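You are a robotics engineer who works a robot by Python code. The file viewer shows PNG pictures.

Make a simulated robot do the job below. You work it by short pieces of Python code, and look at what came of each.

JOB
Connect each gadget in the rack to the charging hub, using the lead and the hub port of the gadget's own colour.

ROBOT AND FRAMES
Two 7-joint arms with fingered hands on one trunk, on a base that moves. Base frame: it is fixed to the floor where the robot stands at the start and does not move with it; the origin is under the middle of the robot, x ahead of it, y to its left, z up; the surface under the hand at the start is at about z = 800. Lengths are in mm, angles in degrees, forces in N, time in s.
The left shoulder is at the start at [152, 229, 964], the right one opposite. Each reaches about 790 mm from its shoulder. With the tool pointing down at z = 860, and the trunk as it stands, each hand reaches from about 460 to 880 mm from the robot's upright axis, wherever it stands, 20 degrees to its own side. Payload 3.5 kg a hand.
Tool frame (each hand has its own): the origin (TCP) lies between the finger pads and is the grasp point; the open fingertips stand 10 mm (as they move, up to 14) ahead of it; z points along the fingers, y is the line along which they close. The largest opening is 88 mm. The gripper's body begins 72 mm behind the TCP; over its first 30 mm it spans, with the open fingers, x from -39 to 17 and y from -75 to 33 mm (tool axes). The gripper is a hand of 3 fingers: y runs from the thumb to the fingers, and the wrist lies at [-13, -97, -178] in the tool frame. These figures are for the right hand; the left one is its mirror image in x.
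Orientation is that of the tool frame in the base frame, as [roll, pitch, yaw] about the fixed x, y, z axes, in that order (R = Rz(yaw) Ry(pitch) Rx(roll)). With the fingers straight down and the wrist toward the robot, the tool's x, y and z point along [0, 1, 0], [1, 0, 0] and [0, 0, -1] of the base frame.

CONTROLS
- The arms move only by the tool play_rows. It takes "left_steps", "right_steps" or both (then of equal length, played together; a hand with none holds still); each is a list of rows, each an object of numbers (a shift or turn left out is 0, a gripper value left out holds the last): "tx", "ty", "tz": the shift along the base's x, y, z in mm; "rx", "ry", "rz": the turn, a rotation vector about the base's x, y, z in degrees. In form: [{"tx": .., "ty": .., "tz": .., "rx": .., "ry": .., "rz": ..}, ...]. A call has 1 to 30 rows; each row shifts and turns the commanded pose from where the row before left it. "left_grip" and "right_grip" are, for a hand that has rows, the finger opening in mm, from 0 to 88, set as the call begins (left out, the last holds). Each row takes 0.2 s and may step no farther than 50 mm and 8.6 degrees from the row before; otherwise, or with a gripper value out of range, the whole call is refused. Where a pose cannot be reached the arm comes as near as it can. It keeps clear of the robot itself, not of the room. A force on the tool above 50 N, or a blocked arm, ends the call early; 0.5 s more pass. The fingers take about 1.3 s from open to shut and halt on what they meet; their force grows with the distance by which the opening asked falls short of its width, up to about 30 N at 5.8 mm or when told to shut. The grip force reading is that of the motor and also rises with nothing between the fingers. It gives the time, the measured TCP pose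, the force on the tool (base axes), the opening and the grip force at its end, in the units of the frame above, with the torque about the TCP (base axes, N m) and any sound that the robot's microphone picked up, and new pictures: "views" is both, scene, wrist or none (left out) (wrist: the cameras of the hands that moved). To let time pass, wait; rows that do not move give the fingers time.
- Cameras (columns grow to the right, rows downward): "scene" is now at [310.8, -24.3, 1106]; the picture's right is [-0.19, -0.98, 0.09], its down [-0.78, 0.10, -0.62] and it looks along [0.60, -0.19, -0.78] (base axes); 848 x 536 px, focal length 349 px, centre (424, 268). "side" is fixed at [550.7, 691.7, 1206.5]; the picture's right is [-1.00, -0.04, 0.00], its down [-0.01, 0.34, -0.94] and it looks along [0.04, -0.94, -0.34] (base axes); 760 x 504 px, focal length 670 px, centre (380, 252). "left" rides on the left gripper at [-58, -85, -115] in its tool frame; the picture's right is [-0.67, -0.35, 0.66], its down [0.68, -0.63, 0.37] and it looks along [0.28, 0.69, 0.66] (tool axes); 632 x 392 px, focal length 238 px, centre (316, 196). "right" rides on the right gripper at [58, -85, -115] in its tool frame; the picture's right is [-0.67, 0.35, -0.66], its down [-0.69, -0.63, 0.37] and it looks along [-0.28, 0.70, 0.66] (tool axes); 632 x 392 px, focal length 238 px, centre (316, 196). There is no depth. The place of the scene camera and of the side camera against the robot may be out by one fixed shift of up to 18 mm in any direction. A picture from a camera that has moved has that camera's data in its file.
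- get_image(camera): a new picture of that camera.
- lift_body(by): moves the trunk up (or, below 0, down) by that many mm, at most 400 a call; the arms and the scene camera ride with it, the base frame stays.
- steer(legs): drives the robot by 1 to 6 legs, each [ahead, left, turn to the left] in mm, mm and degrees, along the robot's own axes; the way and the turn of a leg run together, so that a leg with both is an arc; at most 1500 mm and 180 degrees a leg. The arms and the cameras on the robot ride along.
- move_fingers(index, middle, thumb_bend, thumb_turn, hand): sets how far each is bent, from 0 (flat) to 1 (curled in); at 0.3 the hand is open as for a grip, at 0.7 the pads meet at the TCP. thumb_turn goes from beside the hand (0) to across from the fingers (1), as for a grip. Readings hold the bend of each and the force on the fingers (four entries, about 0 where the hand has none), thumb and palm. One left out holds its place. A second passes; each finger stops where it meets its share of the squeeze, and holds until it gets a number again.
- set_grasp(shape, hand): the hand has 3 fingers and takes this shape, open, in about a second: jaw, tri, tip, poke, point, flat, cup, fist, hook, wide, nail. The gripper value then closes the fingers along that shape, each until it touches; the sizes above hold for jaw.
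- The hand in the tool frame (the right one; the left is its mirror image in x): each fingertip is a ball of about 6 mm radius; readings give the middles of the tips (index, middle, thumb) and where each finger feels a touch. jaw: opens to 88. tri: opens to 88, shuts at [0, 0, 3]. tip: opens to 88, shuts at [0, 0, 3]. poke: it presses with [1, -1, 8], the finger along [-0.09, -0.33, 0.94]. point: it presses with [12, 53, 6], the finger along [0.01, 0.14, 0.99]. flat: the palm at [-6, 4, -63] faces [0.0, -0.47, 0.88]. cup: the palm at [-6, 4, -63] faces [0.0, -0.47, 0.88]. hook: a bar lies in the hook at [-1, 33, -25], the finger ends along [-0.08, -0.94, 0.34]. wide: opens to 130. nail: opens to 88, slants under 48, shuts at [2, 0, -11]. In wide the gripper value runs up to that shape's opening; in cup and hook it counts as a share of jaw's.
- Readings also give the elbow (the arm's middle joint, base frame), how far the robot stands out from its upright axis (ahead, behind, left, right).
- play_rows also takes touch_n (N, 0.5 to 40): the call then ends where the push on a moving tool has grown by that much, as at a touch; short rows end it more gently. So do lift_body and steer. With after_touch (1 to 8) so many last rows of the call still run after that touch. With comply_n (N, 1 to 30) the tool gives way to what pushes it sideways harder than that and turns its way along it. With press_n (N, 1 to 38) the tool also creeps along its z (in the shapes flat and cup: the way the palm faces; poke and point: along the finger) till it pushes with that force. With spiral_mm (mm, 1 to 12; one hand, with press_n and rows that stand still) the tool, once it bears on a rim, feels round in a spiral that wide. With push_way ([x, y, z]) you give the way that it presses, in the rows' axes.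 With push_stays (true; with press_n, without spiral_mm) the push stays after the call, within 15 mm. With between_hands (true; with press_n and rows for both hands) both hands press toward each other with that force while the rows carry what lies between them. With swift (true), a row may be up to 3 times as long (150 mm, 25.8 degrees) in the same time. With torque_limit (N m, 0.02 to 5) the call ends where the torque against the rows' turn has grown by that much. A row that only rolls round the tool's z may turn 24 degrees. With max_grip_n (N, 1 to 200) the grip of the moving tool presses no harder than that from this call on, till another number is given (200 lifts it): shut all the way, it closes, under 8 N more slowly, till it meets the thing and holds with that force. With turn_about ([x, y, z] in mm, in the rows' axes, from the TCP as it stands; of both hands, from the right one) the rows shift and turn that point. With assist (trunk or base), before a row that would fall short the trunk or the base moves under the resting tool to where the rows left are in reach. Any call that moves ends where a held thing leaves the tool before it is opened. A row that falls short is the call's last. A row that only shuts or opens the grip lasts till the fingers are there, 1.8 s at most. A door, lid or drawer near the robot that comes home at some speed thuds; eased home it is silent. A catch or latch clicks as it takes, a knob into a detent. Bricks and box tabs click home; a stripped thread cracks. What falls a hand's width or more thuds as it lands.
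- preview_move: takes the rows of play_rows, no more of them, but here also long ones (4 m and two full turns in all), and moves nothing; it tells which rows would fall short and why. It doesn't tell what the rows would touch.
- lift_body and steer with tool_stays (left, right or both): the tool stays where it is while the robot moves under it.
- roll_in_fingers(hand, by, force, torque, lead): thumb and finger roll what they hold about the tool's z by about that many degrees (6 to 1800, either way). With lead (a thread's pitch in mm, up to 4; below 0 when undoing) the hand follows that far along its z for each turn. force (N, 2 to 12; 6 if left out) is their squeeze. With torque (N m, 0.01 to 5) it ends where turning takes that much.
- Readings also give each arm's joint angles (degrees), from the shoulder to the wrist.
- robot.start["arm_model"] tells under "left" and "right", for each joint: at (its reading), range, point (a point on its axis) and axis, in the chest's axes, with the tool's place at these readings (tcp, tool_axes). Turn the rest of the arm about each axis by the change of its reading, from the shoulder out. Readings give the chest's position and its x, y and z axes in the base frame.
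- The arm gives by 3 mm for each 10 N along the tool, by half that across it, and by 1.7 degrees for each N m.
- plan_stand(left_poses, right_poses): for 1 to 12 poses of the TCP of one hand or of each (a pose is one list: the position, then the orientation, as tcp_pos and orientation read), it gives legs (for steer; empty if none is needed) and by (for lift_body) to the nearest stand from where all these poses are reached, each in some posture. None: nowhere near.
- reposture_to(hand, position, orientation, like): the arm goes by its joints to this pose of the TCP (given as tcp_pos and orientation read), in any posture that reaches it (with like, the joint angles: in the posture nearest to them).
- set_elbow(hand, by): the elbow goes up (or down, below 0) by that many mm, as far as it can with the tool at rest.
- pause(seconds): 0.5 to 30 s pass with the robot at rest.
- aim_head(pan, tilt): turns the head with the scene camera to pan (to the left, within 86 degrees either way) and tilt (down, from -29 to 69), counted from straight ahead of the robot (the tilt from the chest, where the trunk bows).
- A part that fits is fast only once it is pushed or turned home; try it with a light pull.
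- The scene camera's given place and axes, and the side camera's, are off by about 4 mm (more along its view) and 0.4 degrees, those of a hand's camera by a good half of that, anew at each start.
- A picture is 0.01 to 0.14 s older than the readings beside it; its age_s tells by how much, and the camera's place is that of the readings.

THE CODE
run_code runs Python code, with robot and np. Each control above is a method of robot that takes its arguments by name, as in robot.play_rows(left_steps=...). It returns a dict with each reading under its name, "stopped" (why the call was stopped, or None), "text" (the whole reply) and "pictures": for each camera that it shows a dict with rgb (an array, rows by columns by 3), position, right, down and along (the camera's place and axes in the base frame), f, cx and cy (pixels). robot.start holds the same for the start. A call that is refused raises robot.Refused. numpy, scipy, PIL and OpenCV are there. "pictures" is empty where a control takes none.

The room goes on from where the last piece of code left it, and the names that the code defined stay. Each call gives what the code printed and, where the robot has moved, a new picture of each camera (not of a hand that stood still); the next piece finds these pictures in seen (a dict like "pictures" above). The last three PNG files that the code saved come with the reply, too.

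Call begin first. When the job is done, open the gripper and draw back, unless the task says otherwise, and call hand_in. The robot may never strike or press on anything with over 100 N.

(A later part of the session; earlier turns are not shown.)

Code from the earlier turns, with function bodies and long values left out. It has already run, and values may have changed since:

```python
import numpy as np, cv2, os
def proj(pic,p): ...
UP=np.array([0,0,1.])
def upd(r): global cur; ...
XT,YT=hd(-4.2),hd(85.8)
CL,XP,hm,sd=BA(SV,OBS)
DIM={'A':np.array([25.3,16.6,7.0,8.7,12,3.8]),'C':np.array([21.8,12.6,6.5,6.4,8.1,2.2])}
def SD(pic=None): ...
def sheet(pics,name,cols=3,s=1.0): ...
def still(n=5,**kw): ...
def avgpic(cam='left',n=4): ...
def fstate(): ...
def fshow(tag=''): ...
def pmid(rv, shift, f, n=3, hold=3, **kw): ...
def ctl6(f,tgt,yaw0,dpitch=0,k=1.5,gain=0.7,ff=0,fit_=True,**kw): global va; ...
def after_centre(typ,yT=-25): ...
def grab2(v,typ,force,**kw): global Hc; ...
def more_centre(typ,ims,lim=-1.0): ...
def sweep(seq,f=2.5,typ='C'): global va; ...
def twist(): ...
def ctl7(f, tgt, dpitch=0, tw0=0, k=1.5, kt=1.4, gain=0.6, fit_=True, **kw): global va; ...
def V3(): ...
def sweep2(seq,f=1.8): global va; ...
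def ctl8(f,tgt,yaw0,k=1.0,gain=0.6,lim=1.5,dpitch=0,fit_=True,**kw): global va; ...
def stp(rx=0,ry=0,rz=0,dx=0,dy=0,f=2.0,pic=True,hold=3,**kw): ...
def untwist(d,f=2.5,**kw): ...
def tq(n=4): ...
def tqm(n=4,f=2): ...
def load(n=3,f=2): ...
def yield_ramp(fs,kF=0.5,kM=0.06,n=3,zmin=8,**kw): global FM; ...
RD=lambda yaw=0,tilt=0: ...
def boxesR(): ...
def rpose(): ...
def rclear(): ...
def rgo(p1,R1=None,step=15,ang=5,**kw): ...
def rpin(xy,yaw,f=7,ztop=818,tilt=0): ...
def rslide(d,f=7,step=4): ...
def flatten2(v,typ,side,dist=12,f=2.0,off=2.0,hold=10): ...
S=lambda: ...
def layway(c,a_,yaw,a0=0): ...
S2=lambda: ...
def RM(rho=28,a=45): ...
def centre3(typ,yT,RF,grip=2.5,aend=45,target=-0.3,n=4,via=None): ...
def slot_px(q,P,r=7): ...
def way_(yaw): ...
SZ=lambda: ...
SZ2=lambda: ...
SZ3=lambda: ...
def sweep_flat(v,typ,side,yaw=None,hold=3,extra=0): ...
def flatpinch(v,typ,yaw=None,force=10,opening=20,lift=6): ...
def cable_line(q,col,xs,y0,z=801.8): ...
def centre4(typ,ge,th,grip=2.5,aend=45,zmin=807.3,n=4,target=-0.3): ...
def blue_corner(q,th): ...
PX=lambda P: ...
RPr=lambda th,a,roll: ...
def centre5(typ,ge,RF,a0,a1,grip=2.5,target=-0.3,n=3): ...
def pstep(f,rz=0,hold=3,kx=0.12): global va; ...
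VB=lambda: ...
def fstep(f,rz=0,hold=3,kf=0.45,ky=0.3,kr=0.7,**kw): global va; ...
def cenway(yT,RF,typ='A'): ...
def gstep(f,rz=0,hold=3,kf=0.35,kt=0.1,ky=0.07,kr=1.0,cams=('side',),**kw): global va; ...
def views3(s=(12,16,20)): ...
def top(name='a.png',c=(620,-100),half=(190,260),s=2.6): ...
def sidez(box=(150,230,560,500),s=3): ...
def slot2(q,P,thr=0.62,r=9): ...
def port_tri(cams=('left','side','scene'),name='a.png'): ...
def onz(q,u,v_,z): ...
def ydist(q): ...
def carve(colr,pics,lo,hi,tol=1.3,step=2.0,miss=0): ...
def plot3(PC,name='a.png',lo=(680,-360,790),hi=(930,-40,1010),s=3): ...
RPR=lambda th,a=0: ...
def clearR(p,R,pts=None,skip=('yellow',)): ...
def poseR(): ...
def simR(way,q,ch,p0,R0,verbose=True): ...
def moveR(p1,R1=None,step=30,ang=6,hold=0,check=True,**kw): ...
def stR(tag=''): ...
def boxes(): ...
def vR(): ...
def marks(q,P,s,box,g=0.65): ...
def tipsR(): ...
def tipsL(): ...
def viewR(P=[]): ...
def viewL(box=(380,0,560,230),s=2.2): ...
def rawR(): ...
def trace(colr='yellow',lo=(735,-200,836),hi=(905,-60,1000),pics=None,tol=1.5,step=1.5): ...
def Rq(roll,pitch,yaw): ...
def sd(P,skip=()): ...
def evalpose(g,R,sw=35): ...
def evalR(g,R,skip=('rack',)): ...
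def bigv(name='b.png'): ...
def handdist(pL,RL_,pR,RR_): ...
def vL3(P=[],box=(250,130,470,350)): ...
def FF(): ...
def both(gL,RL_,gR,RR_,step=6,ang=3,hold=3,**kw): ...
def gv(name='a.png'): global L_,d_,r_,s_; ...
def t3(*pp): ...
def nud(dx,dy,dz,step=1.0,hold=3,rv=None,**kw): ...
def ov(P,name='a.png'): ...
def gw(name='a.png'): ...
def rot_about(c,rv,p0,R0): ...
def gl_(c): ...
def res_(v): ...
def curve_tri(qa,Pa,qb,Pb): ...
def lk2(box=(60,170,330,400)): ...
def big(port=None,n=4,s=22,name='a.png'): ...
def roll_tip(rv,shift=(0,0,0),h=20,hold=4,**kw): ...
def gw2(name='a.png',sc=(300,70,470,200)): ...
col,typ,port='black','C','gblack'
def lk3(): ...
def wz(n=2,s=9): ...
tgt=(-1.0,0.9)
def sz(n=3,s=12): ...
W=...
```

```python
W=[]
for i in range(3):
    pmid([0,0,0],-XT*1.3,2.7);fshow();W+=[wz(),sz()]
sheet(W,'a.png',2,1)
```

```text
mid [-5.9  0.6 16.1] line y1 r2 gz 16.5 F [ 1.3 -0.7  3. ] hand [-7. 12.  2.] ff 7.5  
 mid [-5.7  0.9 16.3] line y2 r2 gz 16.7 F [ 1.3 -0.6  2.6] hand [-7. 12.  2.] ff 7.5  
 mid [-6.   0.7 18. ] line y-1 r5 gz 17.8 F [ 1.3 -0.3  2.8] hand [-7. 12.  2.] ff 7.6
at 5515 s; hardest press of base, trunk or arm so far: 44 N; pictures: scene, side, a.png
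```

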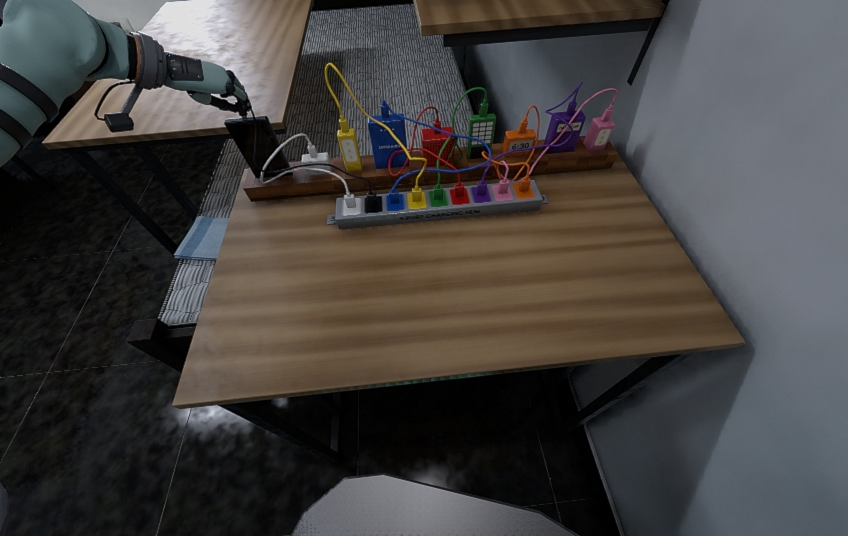

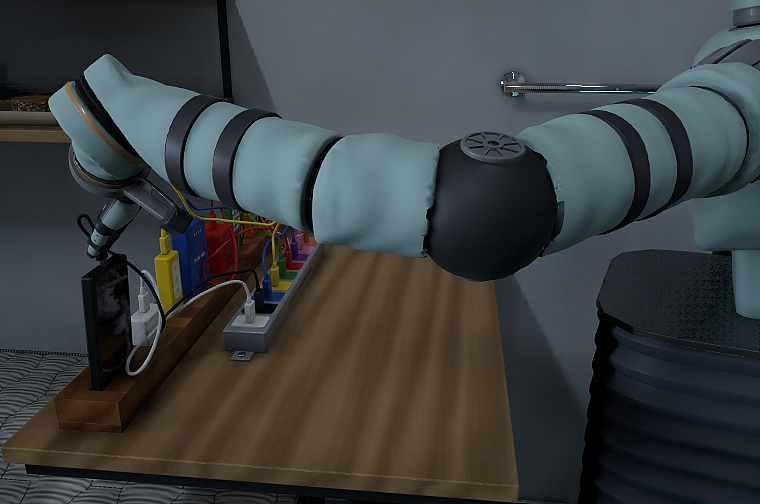

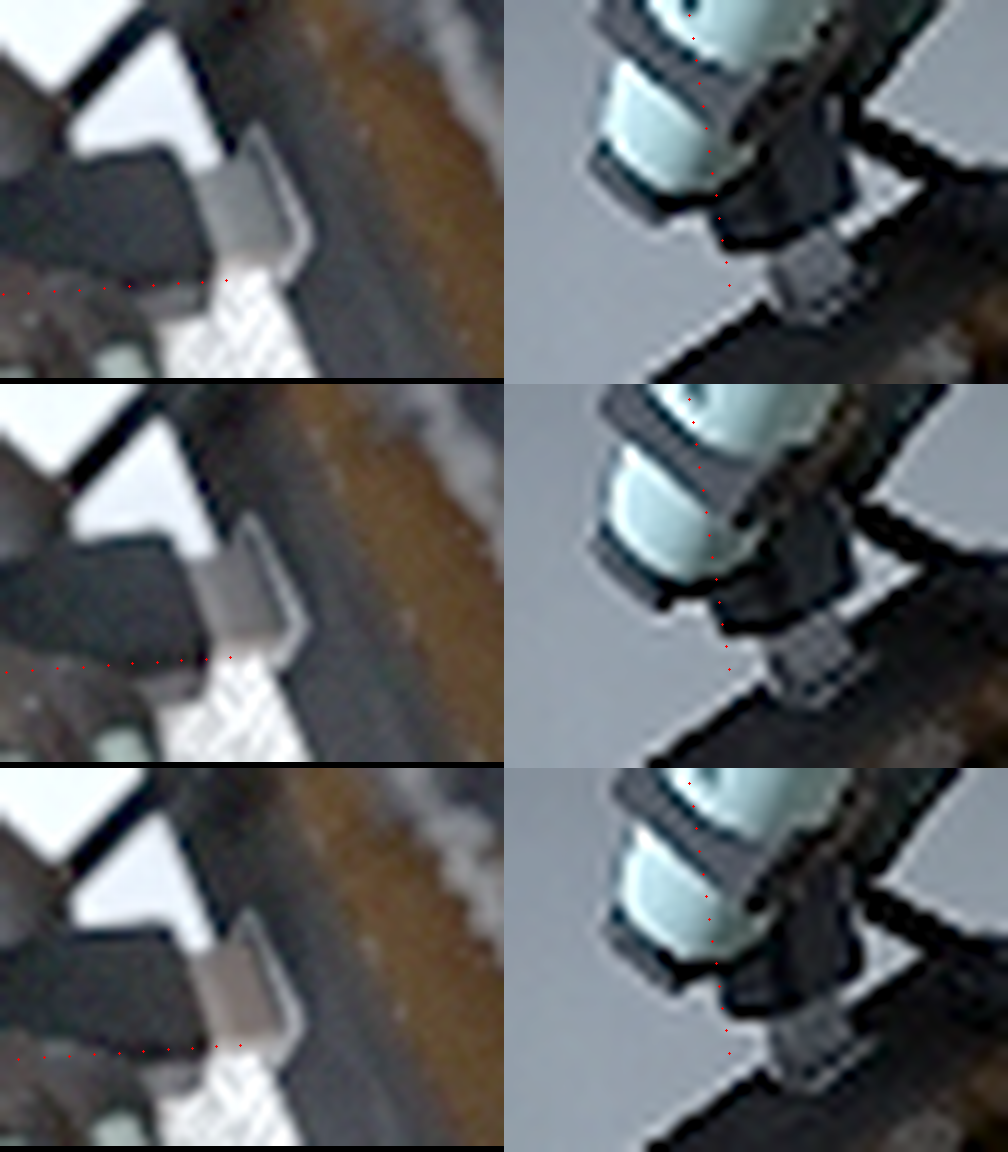

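```python
W=[]
pmid([0,0,0],-XT*0.9,3.3);fshow();W+=[wz(),sz()]
pmid([0,0,0],[0,0,0],3.5,n=1,left_grip=0,max_grip_n=10);fshow();W+=[wz(),sz()]
pmid(XT*-0.5,[0,0,0],5,n=1);fshow();W+=[wz(),sz()]
sheet(W,'a.png',2,1)
```

```text
mid [-8.   0.5 16.5] line y-1 r5 gz 16.3 F [ 1.4 -0.3  2.7] hand [-7. 12.  2.] ff 7.3  
 mid [-6.9  0.2 16.7] line y-7 r7 gz 16.2 F [ 0.8 -0.5  3.5] hand [-7. 12.  2.] ff 9.9  
 mid [-7.1 -0.1 16.3] line y-7 r7 gz 15.7 F [ 0.5 -0.4  3.6] hand [-7. 12.  2.] ff 9.9
at 5518 s; hardest press of base, trunk or arm so far: 44 N; pictures: scene, side, a.png
```

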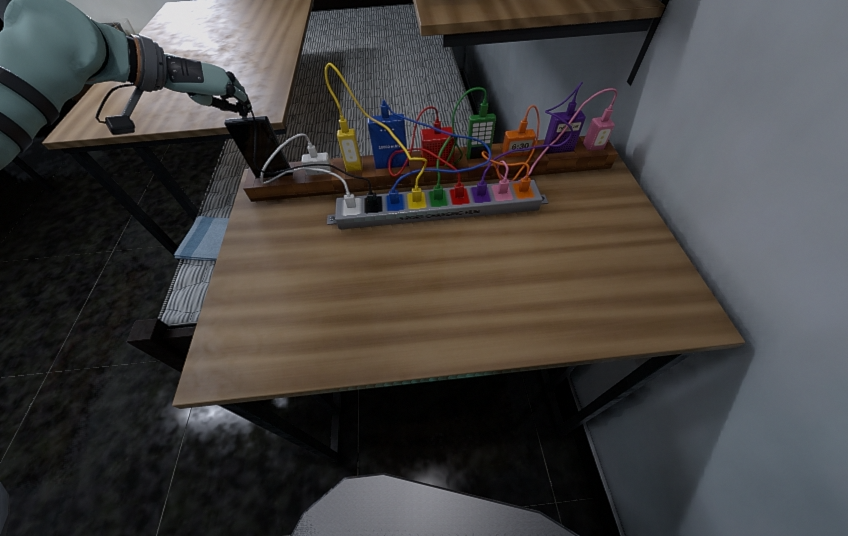

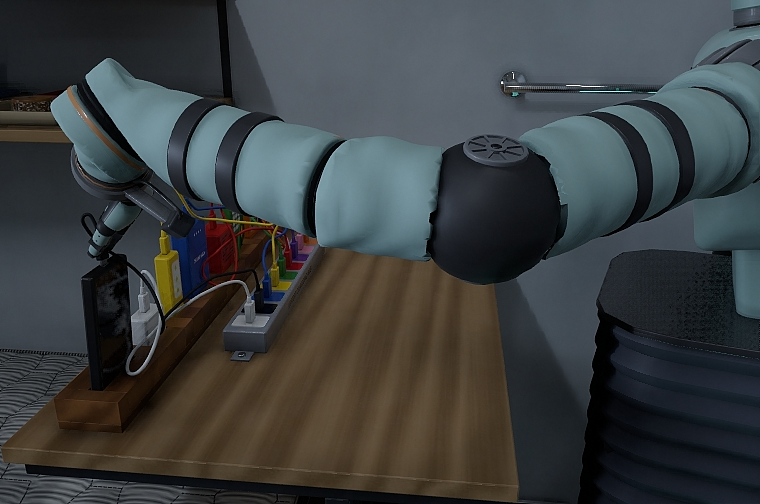

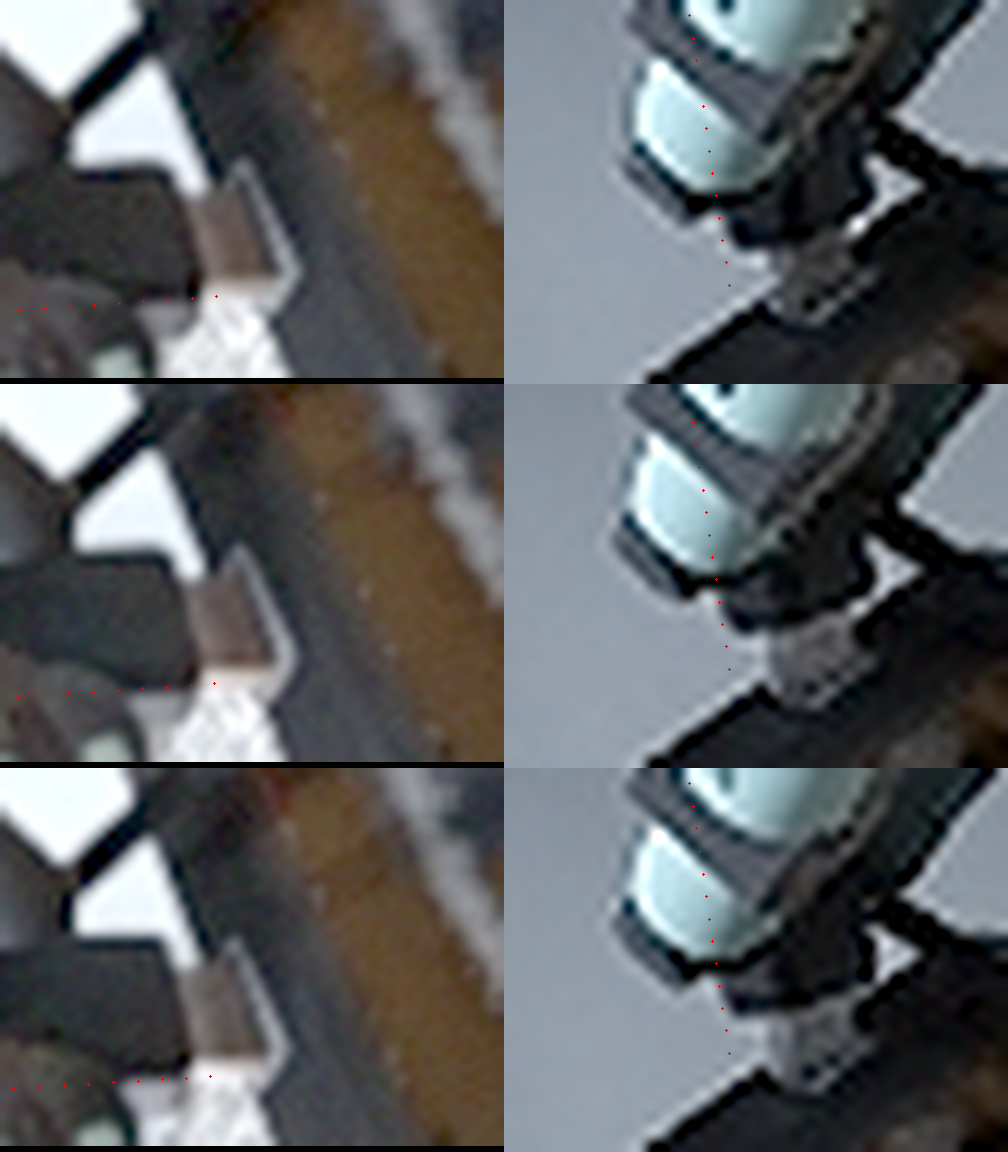

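```python
W=[];tgt=(-7.6,0.5);ims=[]
for f in (5,6,7.5):
    h=ctl6(f,tgt,0,fit_=False,k=0.6,gain=0.4);W+=[wz(),sz()]
    if h: break
sheet(W,'a.png',2,1)
```

```text
f5.0 mid [-7.6  0.1 16. ] line y-5 r9 gz 15.0 F [ 0.4 -0.9  4.5] hand [-8. 12.  4.] ff 10.2  
f6.0 mid [-7.5 -0.4 15.7] line y-2 r8 gz 14.7 F [ 1.  -0.7  5.6] hand [-9. 12.  7.] ff 10.2  
f7.5 mid [-8.3  0.4 15.5] line y-1 r7 gz 14.5 F [ 1.2 -1.6  7.1] hand [-10.  12.   9.] ff 10.7
at 5522 s; hardest press of base, trunk or arm so far: 44 N; pictures: scene, left, side, a.png
```

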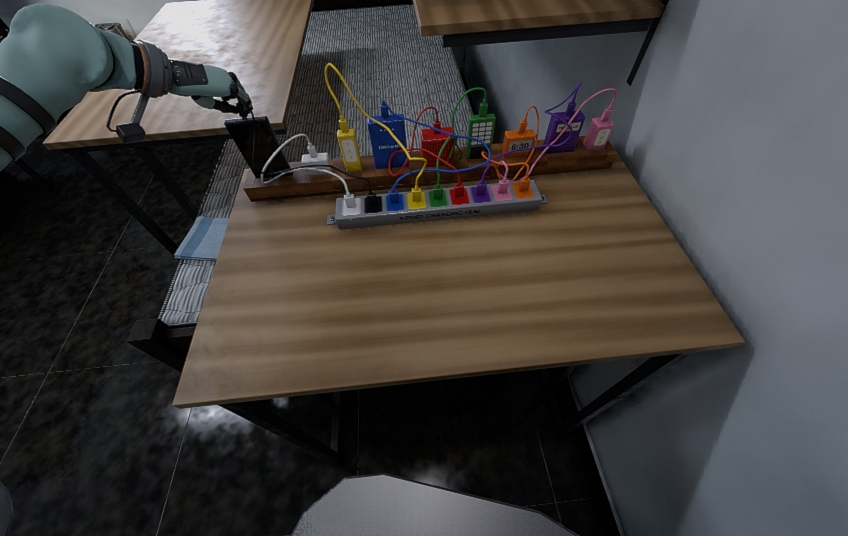

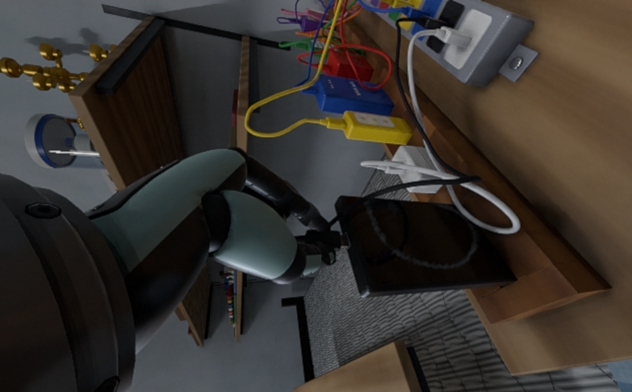

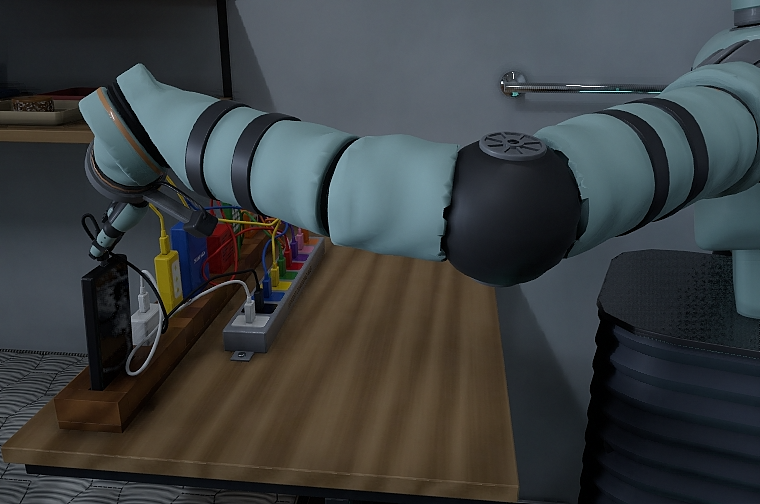

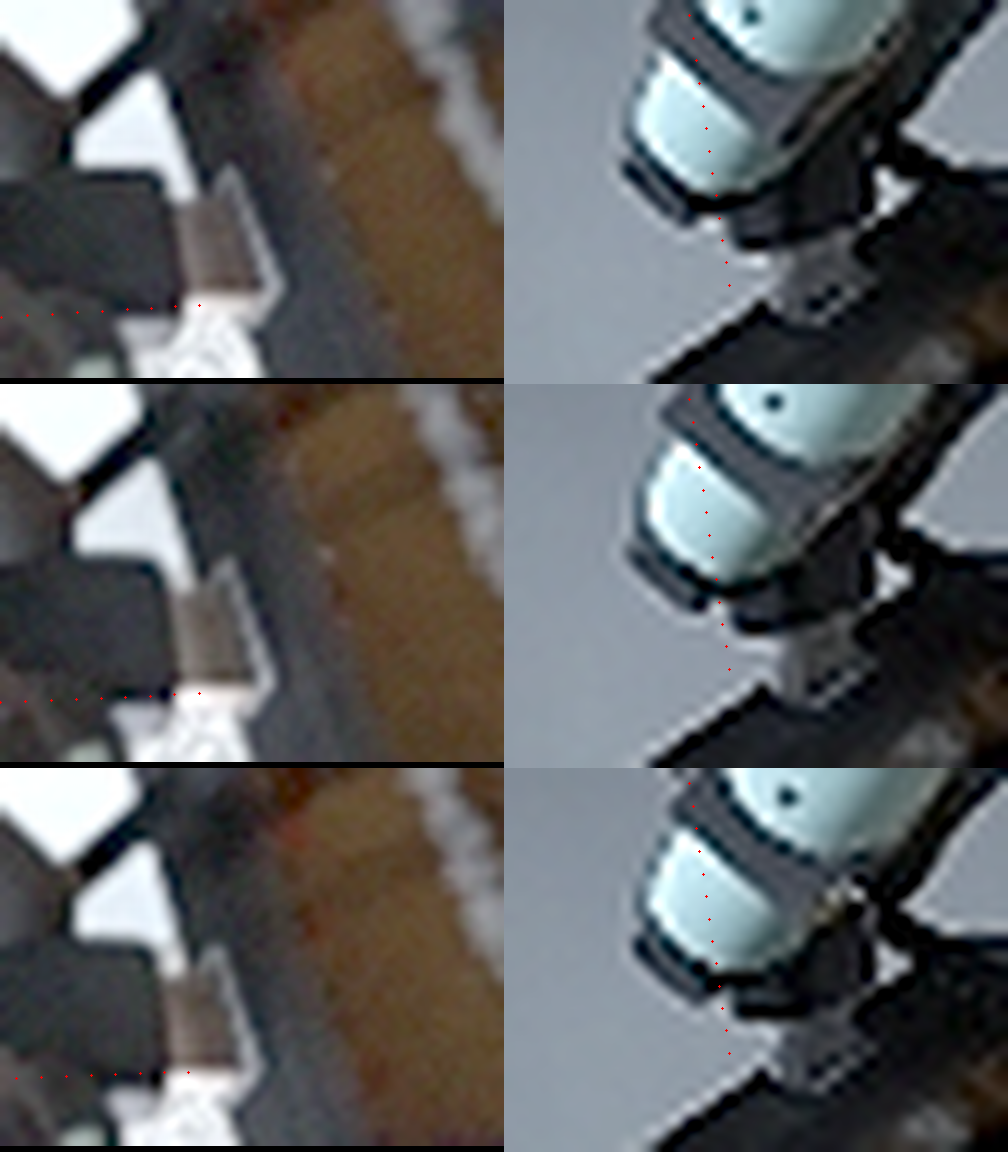

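```python
W=[];tgt=(-8.0,0.5);ims=[]
for f in (9,10.5):
    h=ctl6(f,tgt,-1,fit_=False,k=0.7,gain=0.4,left_grip=0,max_grip_n=11.5);W+=[wz(),sz()]
    if h: break
sheet(W,'a.png',2,1)
```

```text
f9.0 mid [-7.9  0.4 13.9] line y-2 r8 gz 12.5 F [ 0.5 -1.2  7.2] hand [-11.  12.   8.] ff 11.8  
f10.5 mid [-8.3 -1.8 13.9] line y-3 r10 gz 12.0 F [ 0.4 -1.6  9.8] hand [-12.  12.   9.] ff 12.1
at 5526 s; hardest press of base, trunk or arm so far: 44 N; pictures: scene, side, a.png
```

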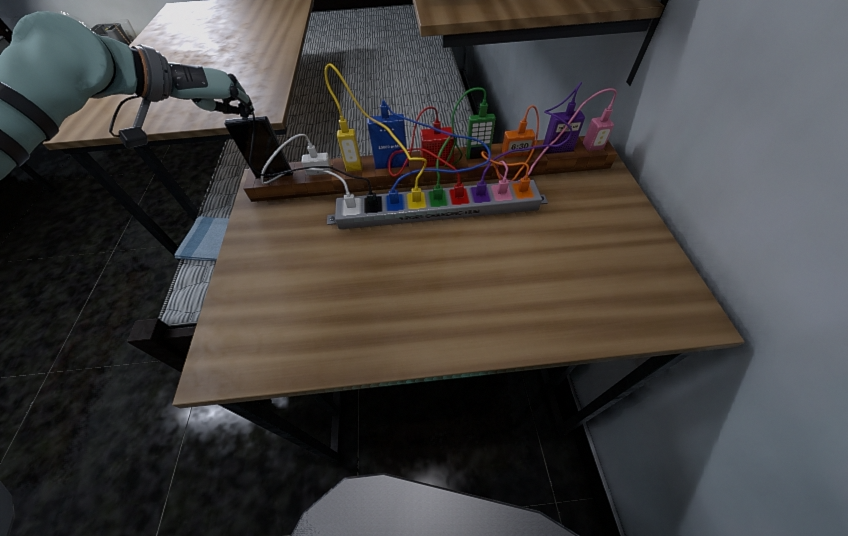

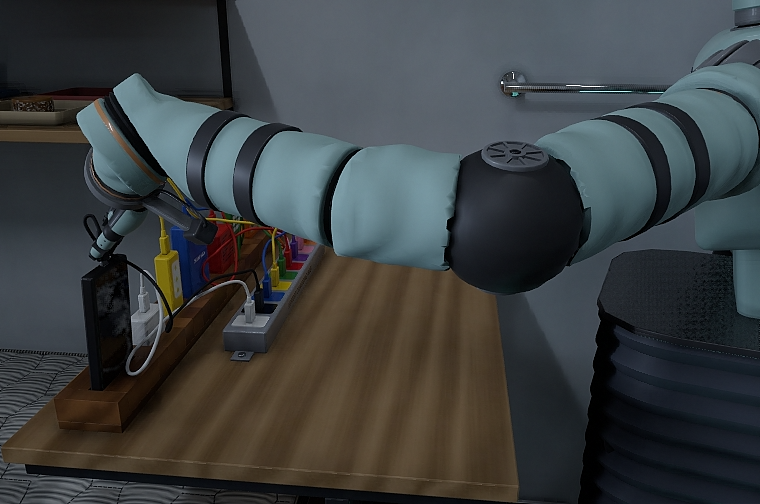

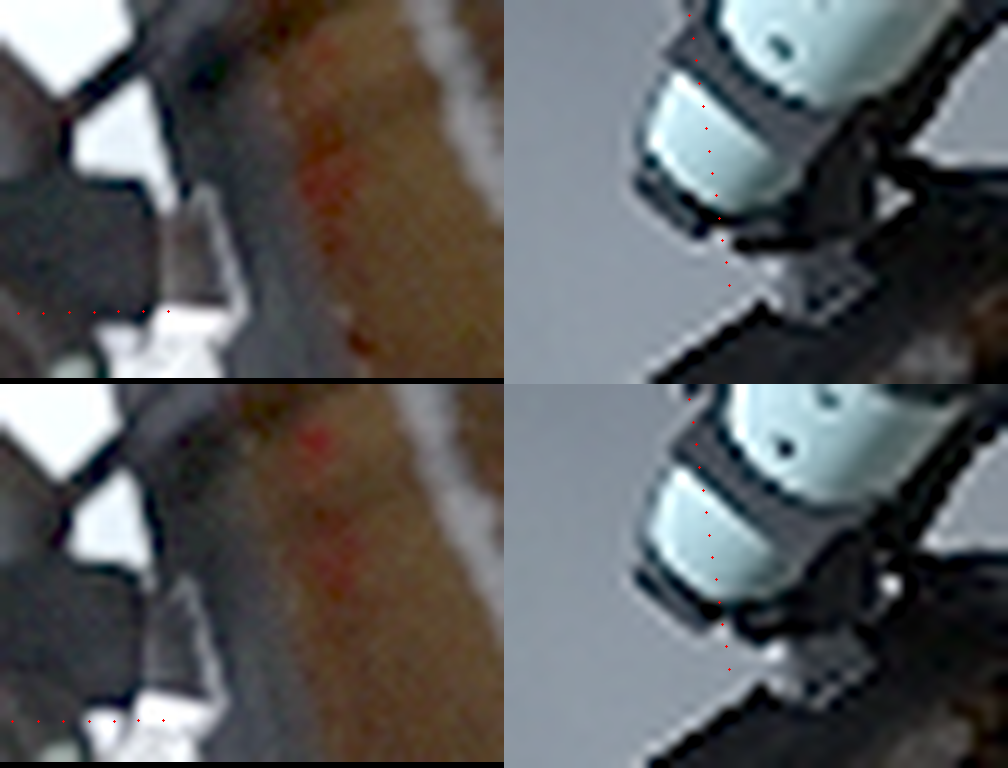

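```python
print(DIM); s=fstate(); print({k:np.round(v,1) for k,v in s.items()}); print(cur['left_finger forces'], cur['left_fingertips']); print([k for k in cur if k.startswith('left')])
big(name='b.png'); sheet(lk3(),'a.png',3)
```

```text
{'A': array([25.3, 16.6,  7. ,  8.7, 12. ,  3.8]), 'C': array([21.8, 12.6,  6.5,  6.4,  8.1,  2.2]), 'Cf': array([21.8,  6.5, 12.6,  6.4,  2.2,  8.1]), 'Af': array([25.3,  7. , 16.6,  8.7,  3.8, 12. ])}
{'mid': array([-8.3, -1.8, 13.9]), 'idx': array([ -8.8, -11.7,  12.1]), 'th': array([-7.9,  8.2, 15.7]), 'yaw': np.float64(-2.6), 'roll': np.float64(10.2), 'g': array([-9.9, -0.2, 12. ])}
[12.1, 0.0, 0.0, 0.1, 12.2, 0.0] [[-1.7, 11.4, 4.3], [6.9, -1.5, -50.0], [5.6, -7.1, 0.6]]
['left_tcp_pos', 'left_orientation', 'left_ft_force', 'left_mean force', 'left_still pressing with', 'left_wrist_torque', 'left_width', 'left_grasp_force', 'left_shape', 'left_bend', 'left_finger forces', 'left_fingertips', 'left_touch', 'left_joint angles', 'left_elbow', "left joints allow a turn about the tool's z of"]
at 5526 s; hardest press of base, trunk or arm so far: 44 N; pictures: b.png, a.png
```

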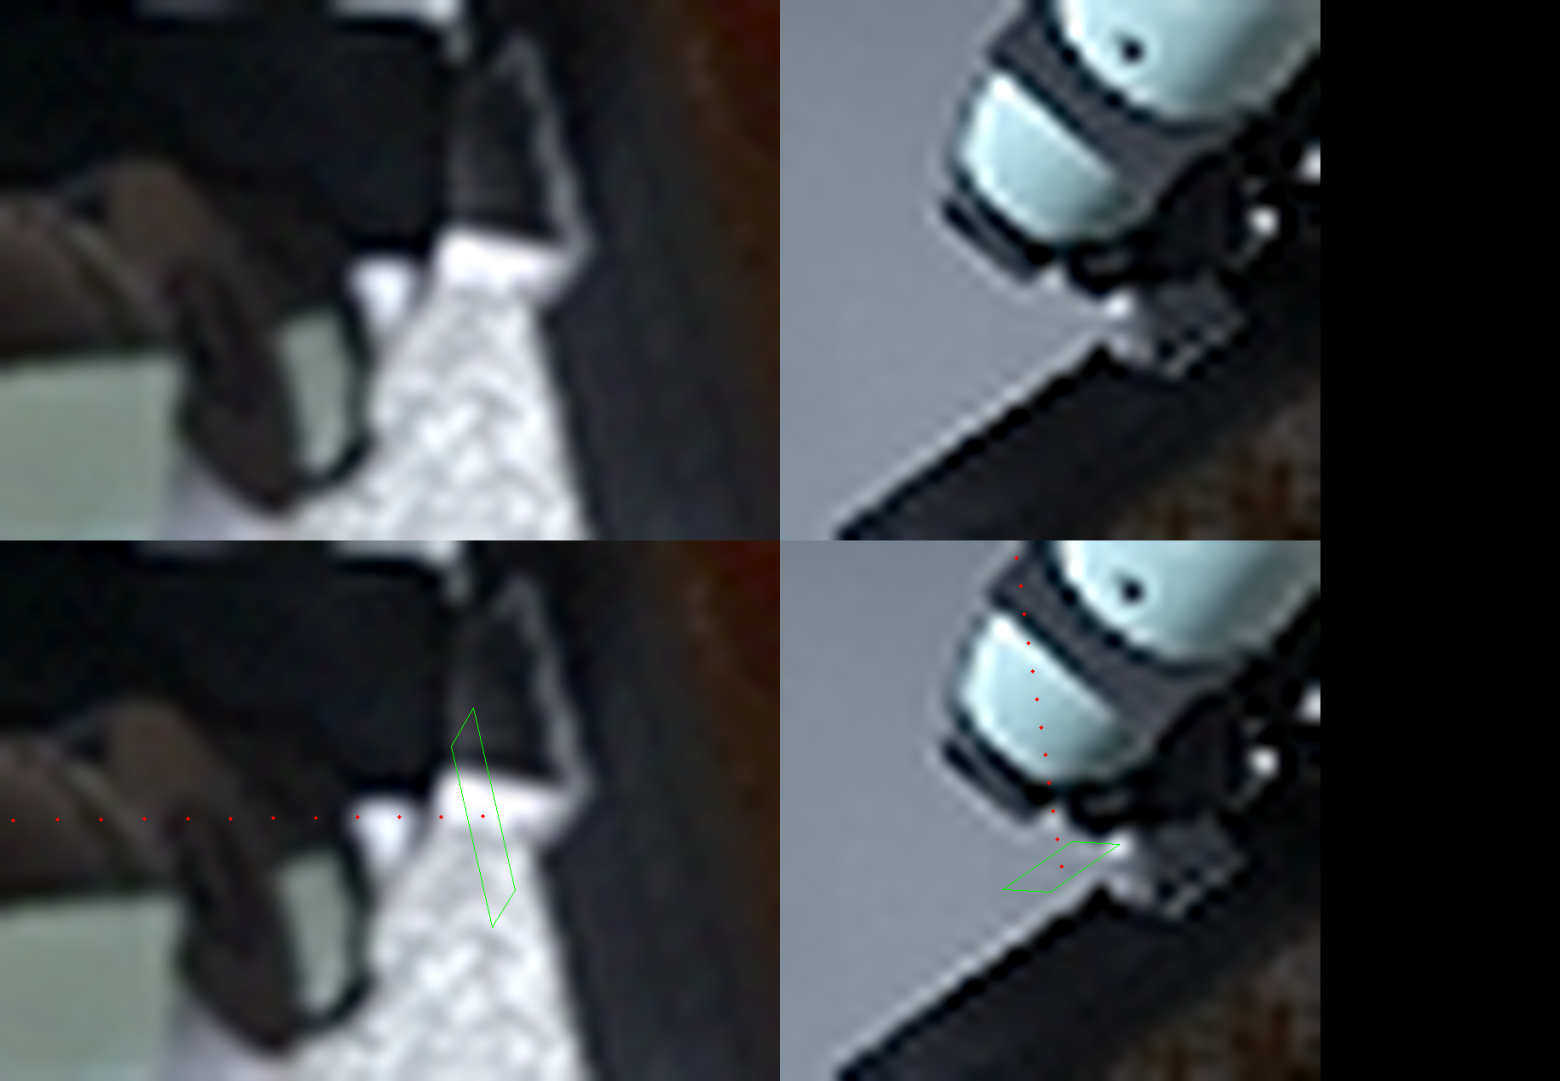

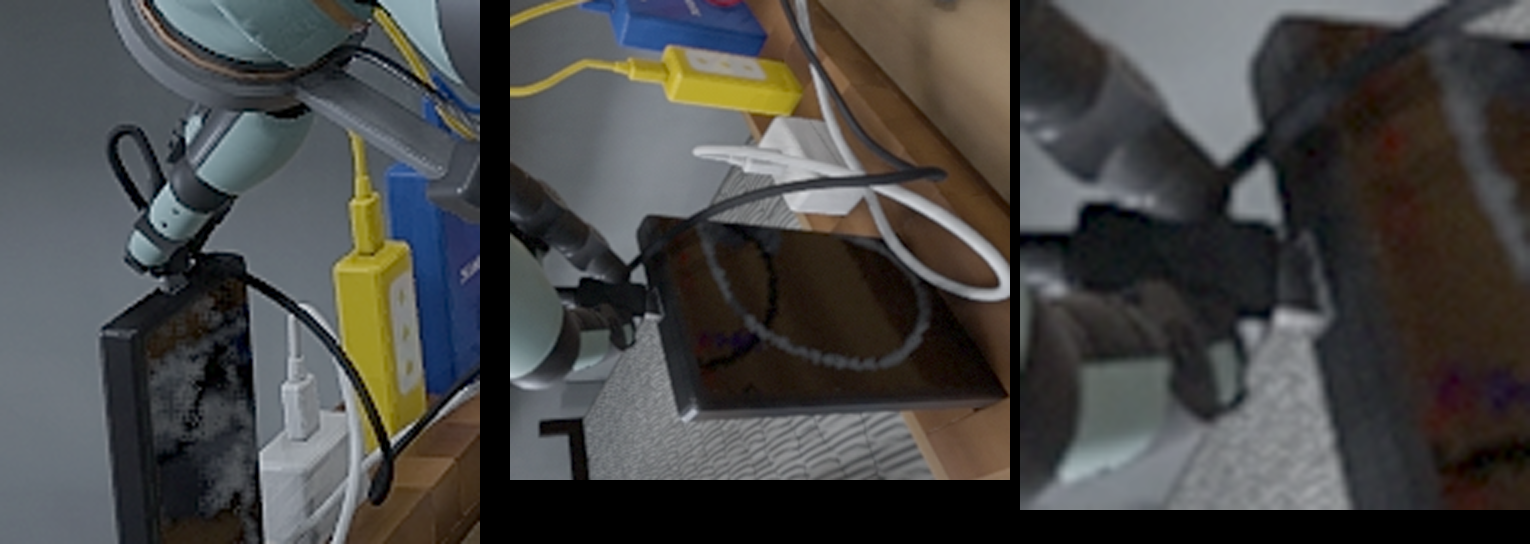

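```python
W=[]
pmid([0,0,0],YT*0.5,5.5,n=2);fshow();W+=[wz(),sz()]
for i in range(2):
    pmid(XT*-2.5,YT*0.6+XT*0.3,5.5);fshow();W+=[wz(),sz()]
sheet(W,'a.png',2,1); print(cur['left_joint angles'],cur['left_fingertips'],cur['left_touch'])
```

```text
mid [-7.8 -0.6 14. ] line y-2 r9 gz 12.3 F [ 0.1 -2.   6.2] hand [-12.  12.   9.] ff 12.6  
 mid [-6.5 -0.1 14.2] line y0 r4 gz 12.1 F [-0.5 -2.3  5.4] hand [-14.  12.   8.] ff 12.9  
 mid [-6.8  0.6 15.3] line y0 r2 gz 13.1 F [ 0.3 -2.   5.6] hand [-17.  12.   8.] ff 12.9  
[45.8, 75.1, -23.1, 73.7, 128.7, -55.2, -63.9] [[-1.2, 12.8, 4.1], [6.9, -1.5, -50.0], [4.8, -6.2, 0.9]] [[-1.0, 8.9, 2.8], None, [3.1, -3.2, 1.5]]
at 5530 s; hardest press of base, trunk or arm so far: 44 N; pictures: scene, left, side, a.png
```

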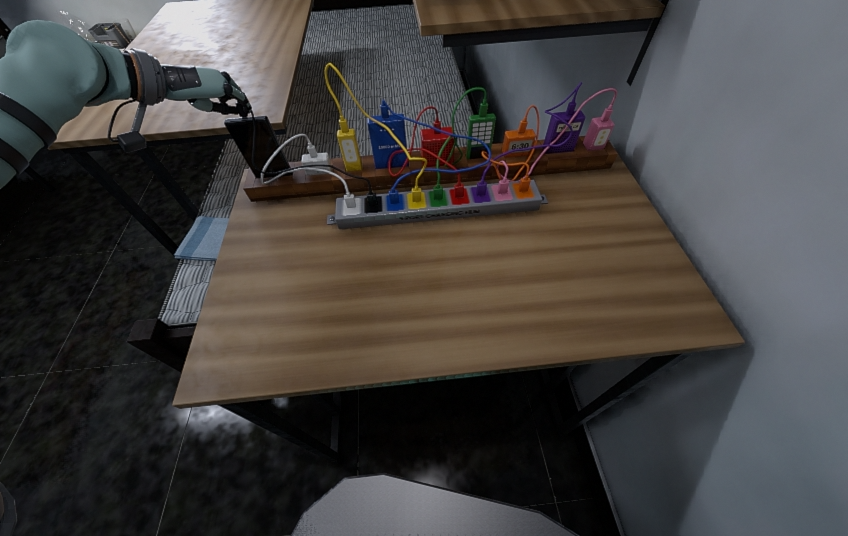

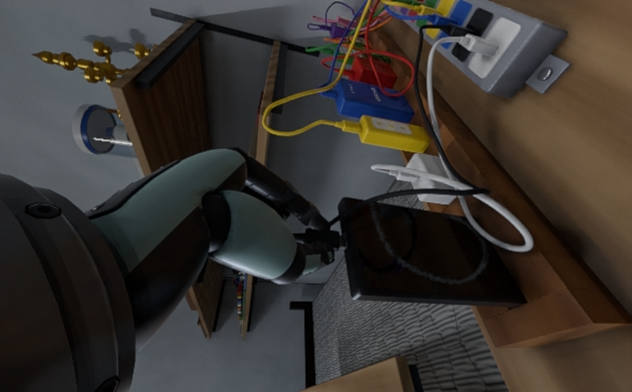

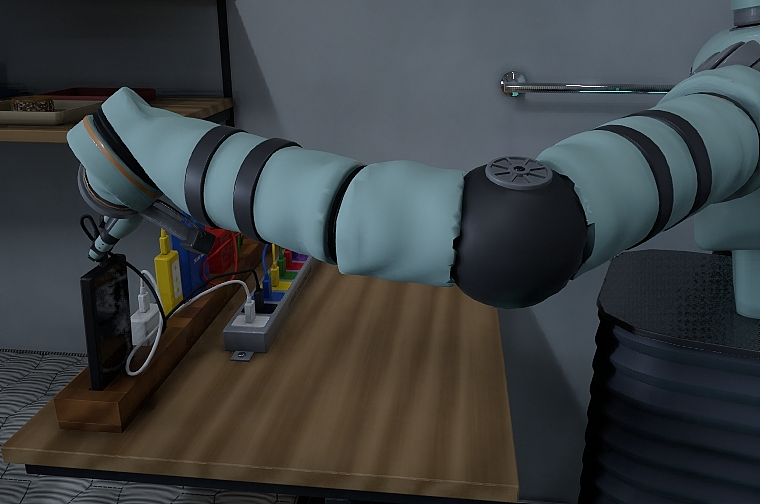

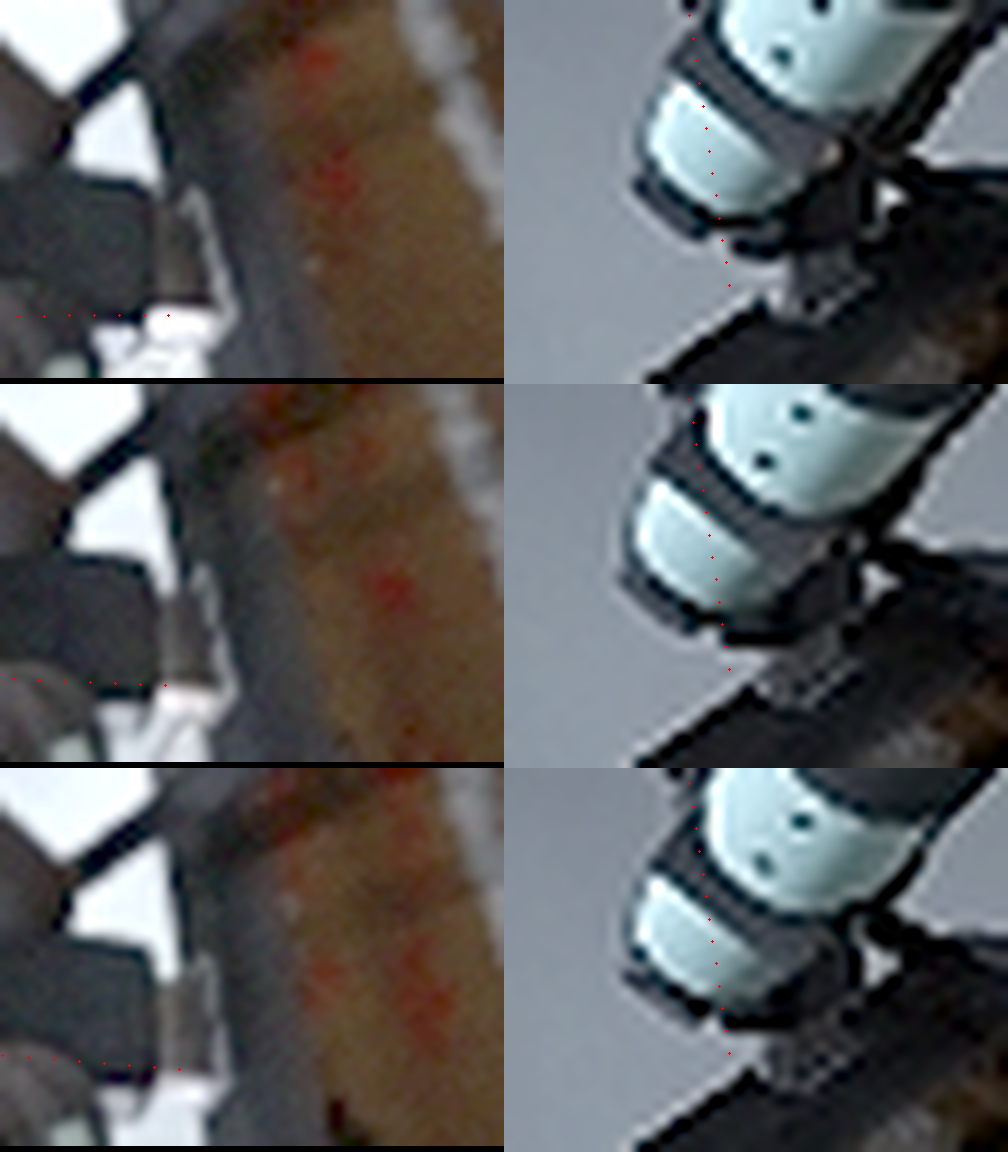

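```python
W=[];tgt=(-7.0,0.5);ims=[]
for f in (7.5,9,10.2):
    h=ctl6(f,tgt,0,fit_=False,k=0.8,gain=0.4);W+=[wz(),sz()]
    if h: break
sheet(W,'a.png',2,1)
```

```text
f7.5 mid [-6.2  0.6 14.1] line y0 r1 gz 11.9 F [ 0.  -1.8  7.3] hand [-18.  12.   8.] ff 12.7  
f9.0 mid [-7.1  0.2 13.4] line y-1 r-1 gz 11.0 F [ 0.  -2.1  8.8] hand [-20.  12.   8.] ff 13.1  
f10.2 mid [-6.2  0.4 14.3] line y-4 r-2 gz 11.7 F [ 0.1 -0.7 10.4] hand [-21.  12.   8.] ff 12.5
at 5534 s; hardest press of base, trunk or arm so far: 44 N; pictures: scene, left, side, a.png
```

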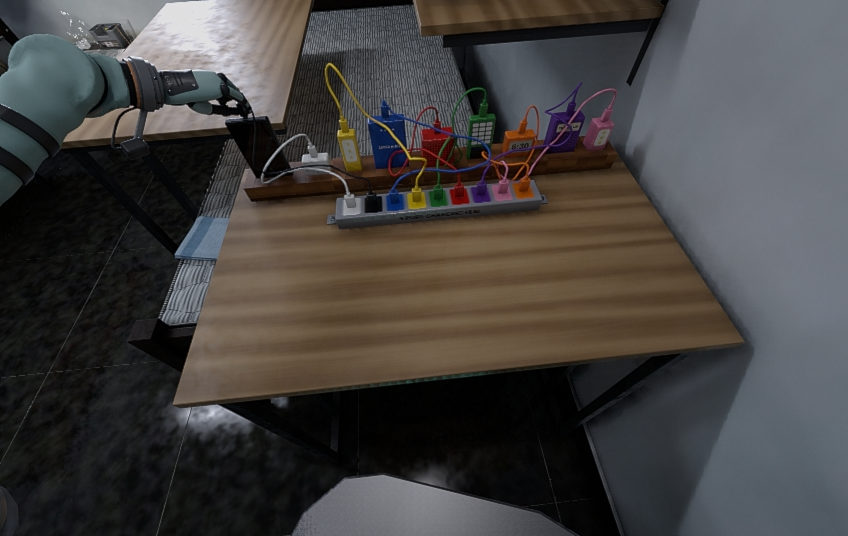

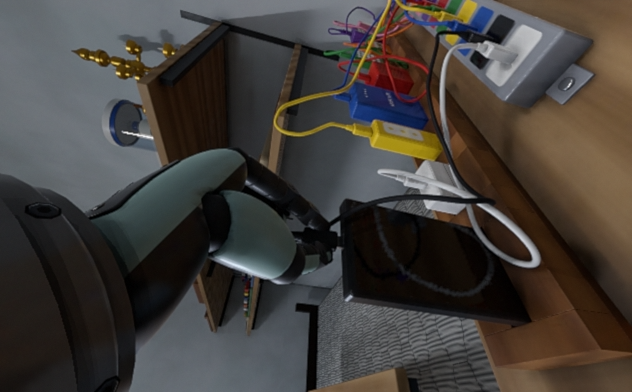

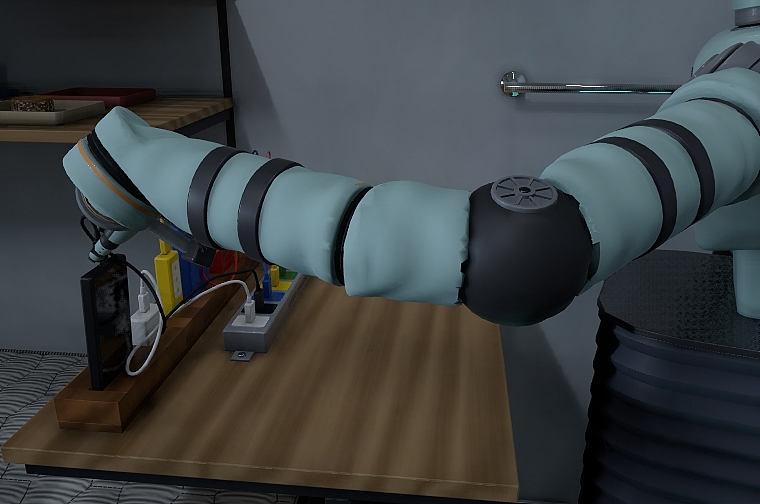

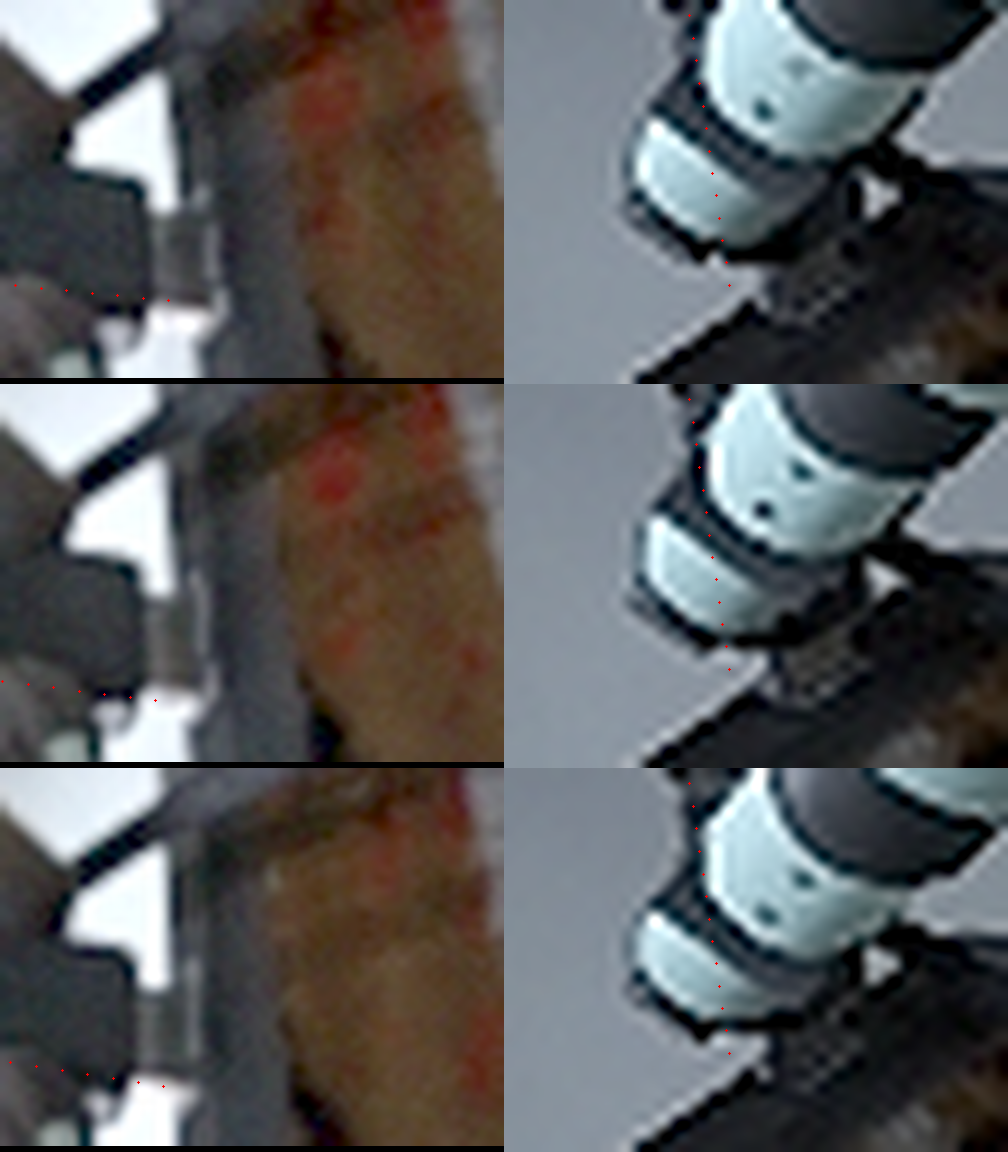

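```python
W=[];tgt=(-6.8,0.5);ims=[]
for f in (11.4,12.4):
    h=ctl6(f,tgt,-1,fit_=False,k=0.5,gain=0.4);W+=[wz(),sz()]
    if h: break
sheet(W,'a.png',2,1)
```

```text
f11.4 mid [-5.5  0.5 13.8] line y-3 r-2 gz 11.1 F [-0.  -0.3  9.9] hand [-22.  12.  10.] ff 12.4  
f12.4 mid [-8.6 -0.6  9.8] line y-2 r-3 gz 7.2 F [ 0.2 -0.5  9.7] hand [-22.  12.  11.] ff 12.7  ['heard: snap']
at 5537 s; hardest press of base, trunk or arm so far: 44 N; pictures: scene, left, side, a.png
```

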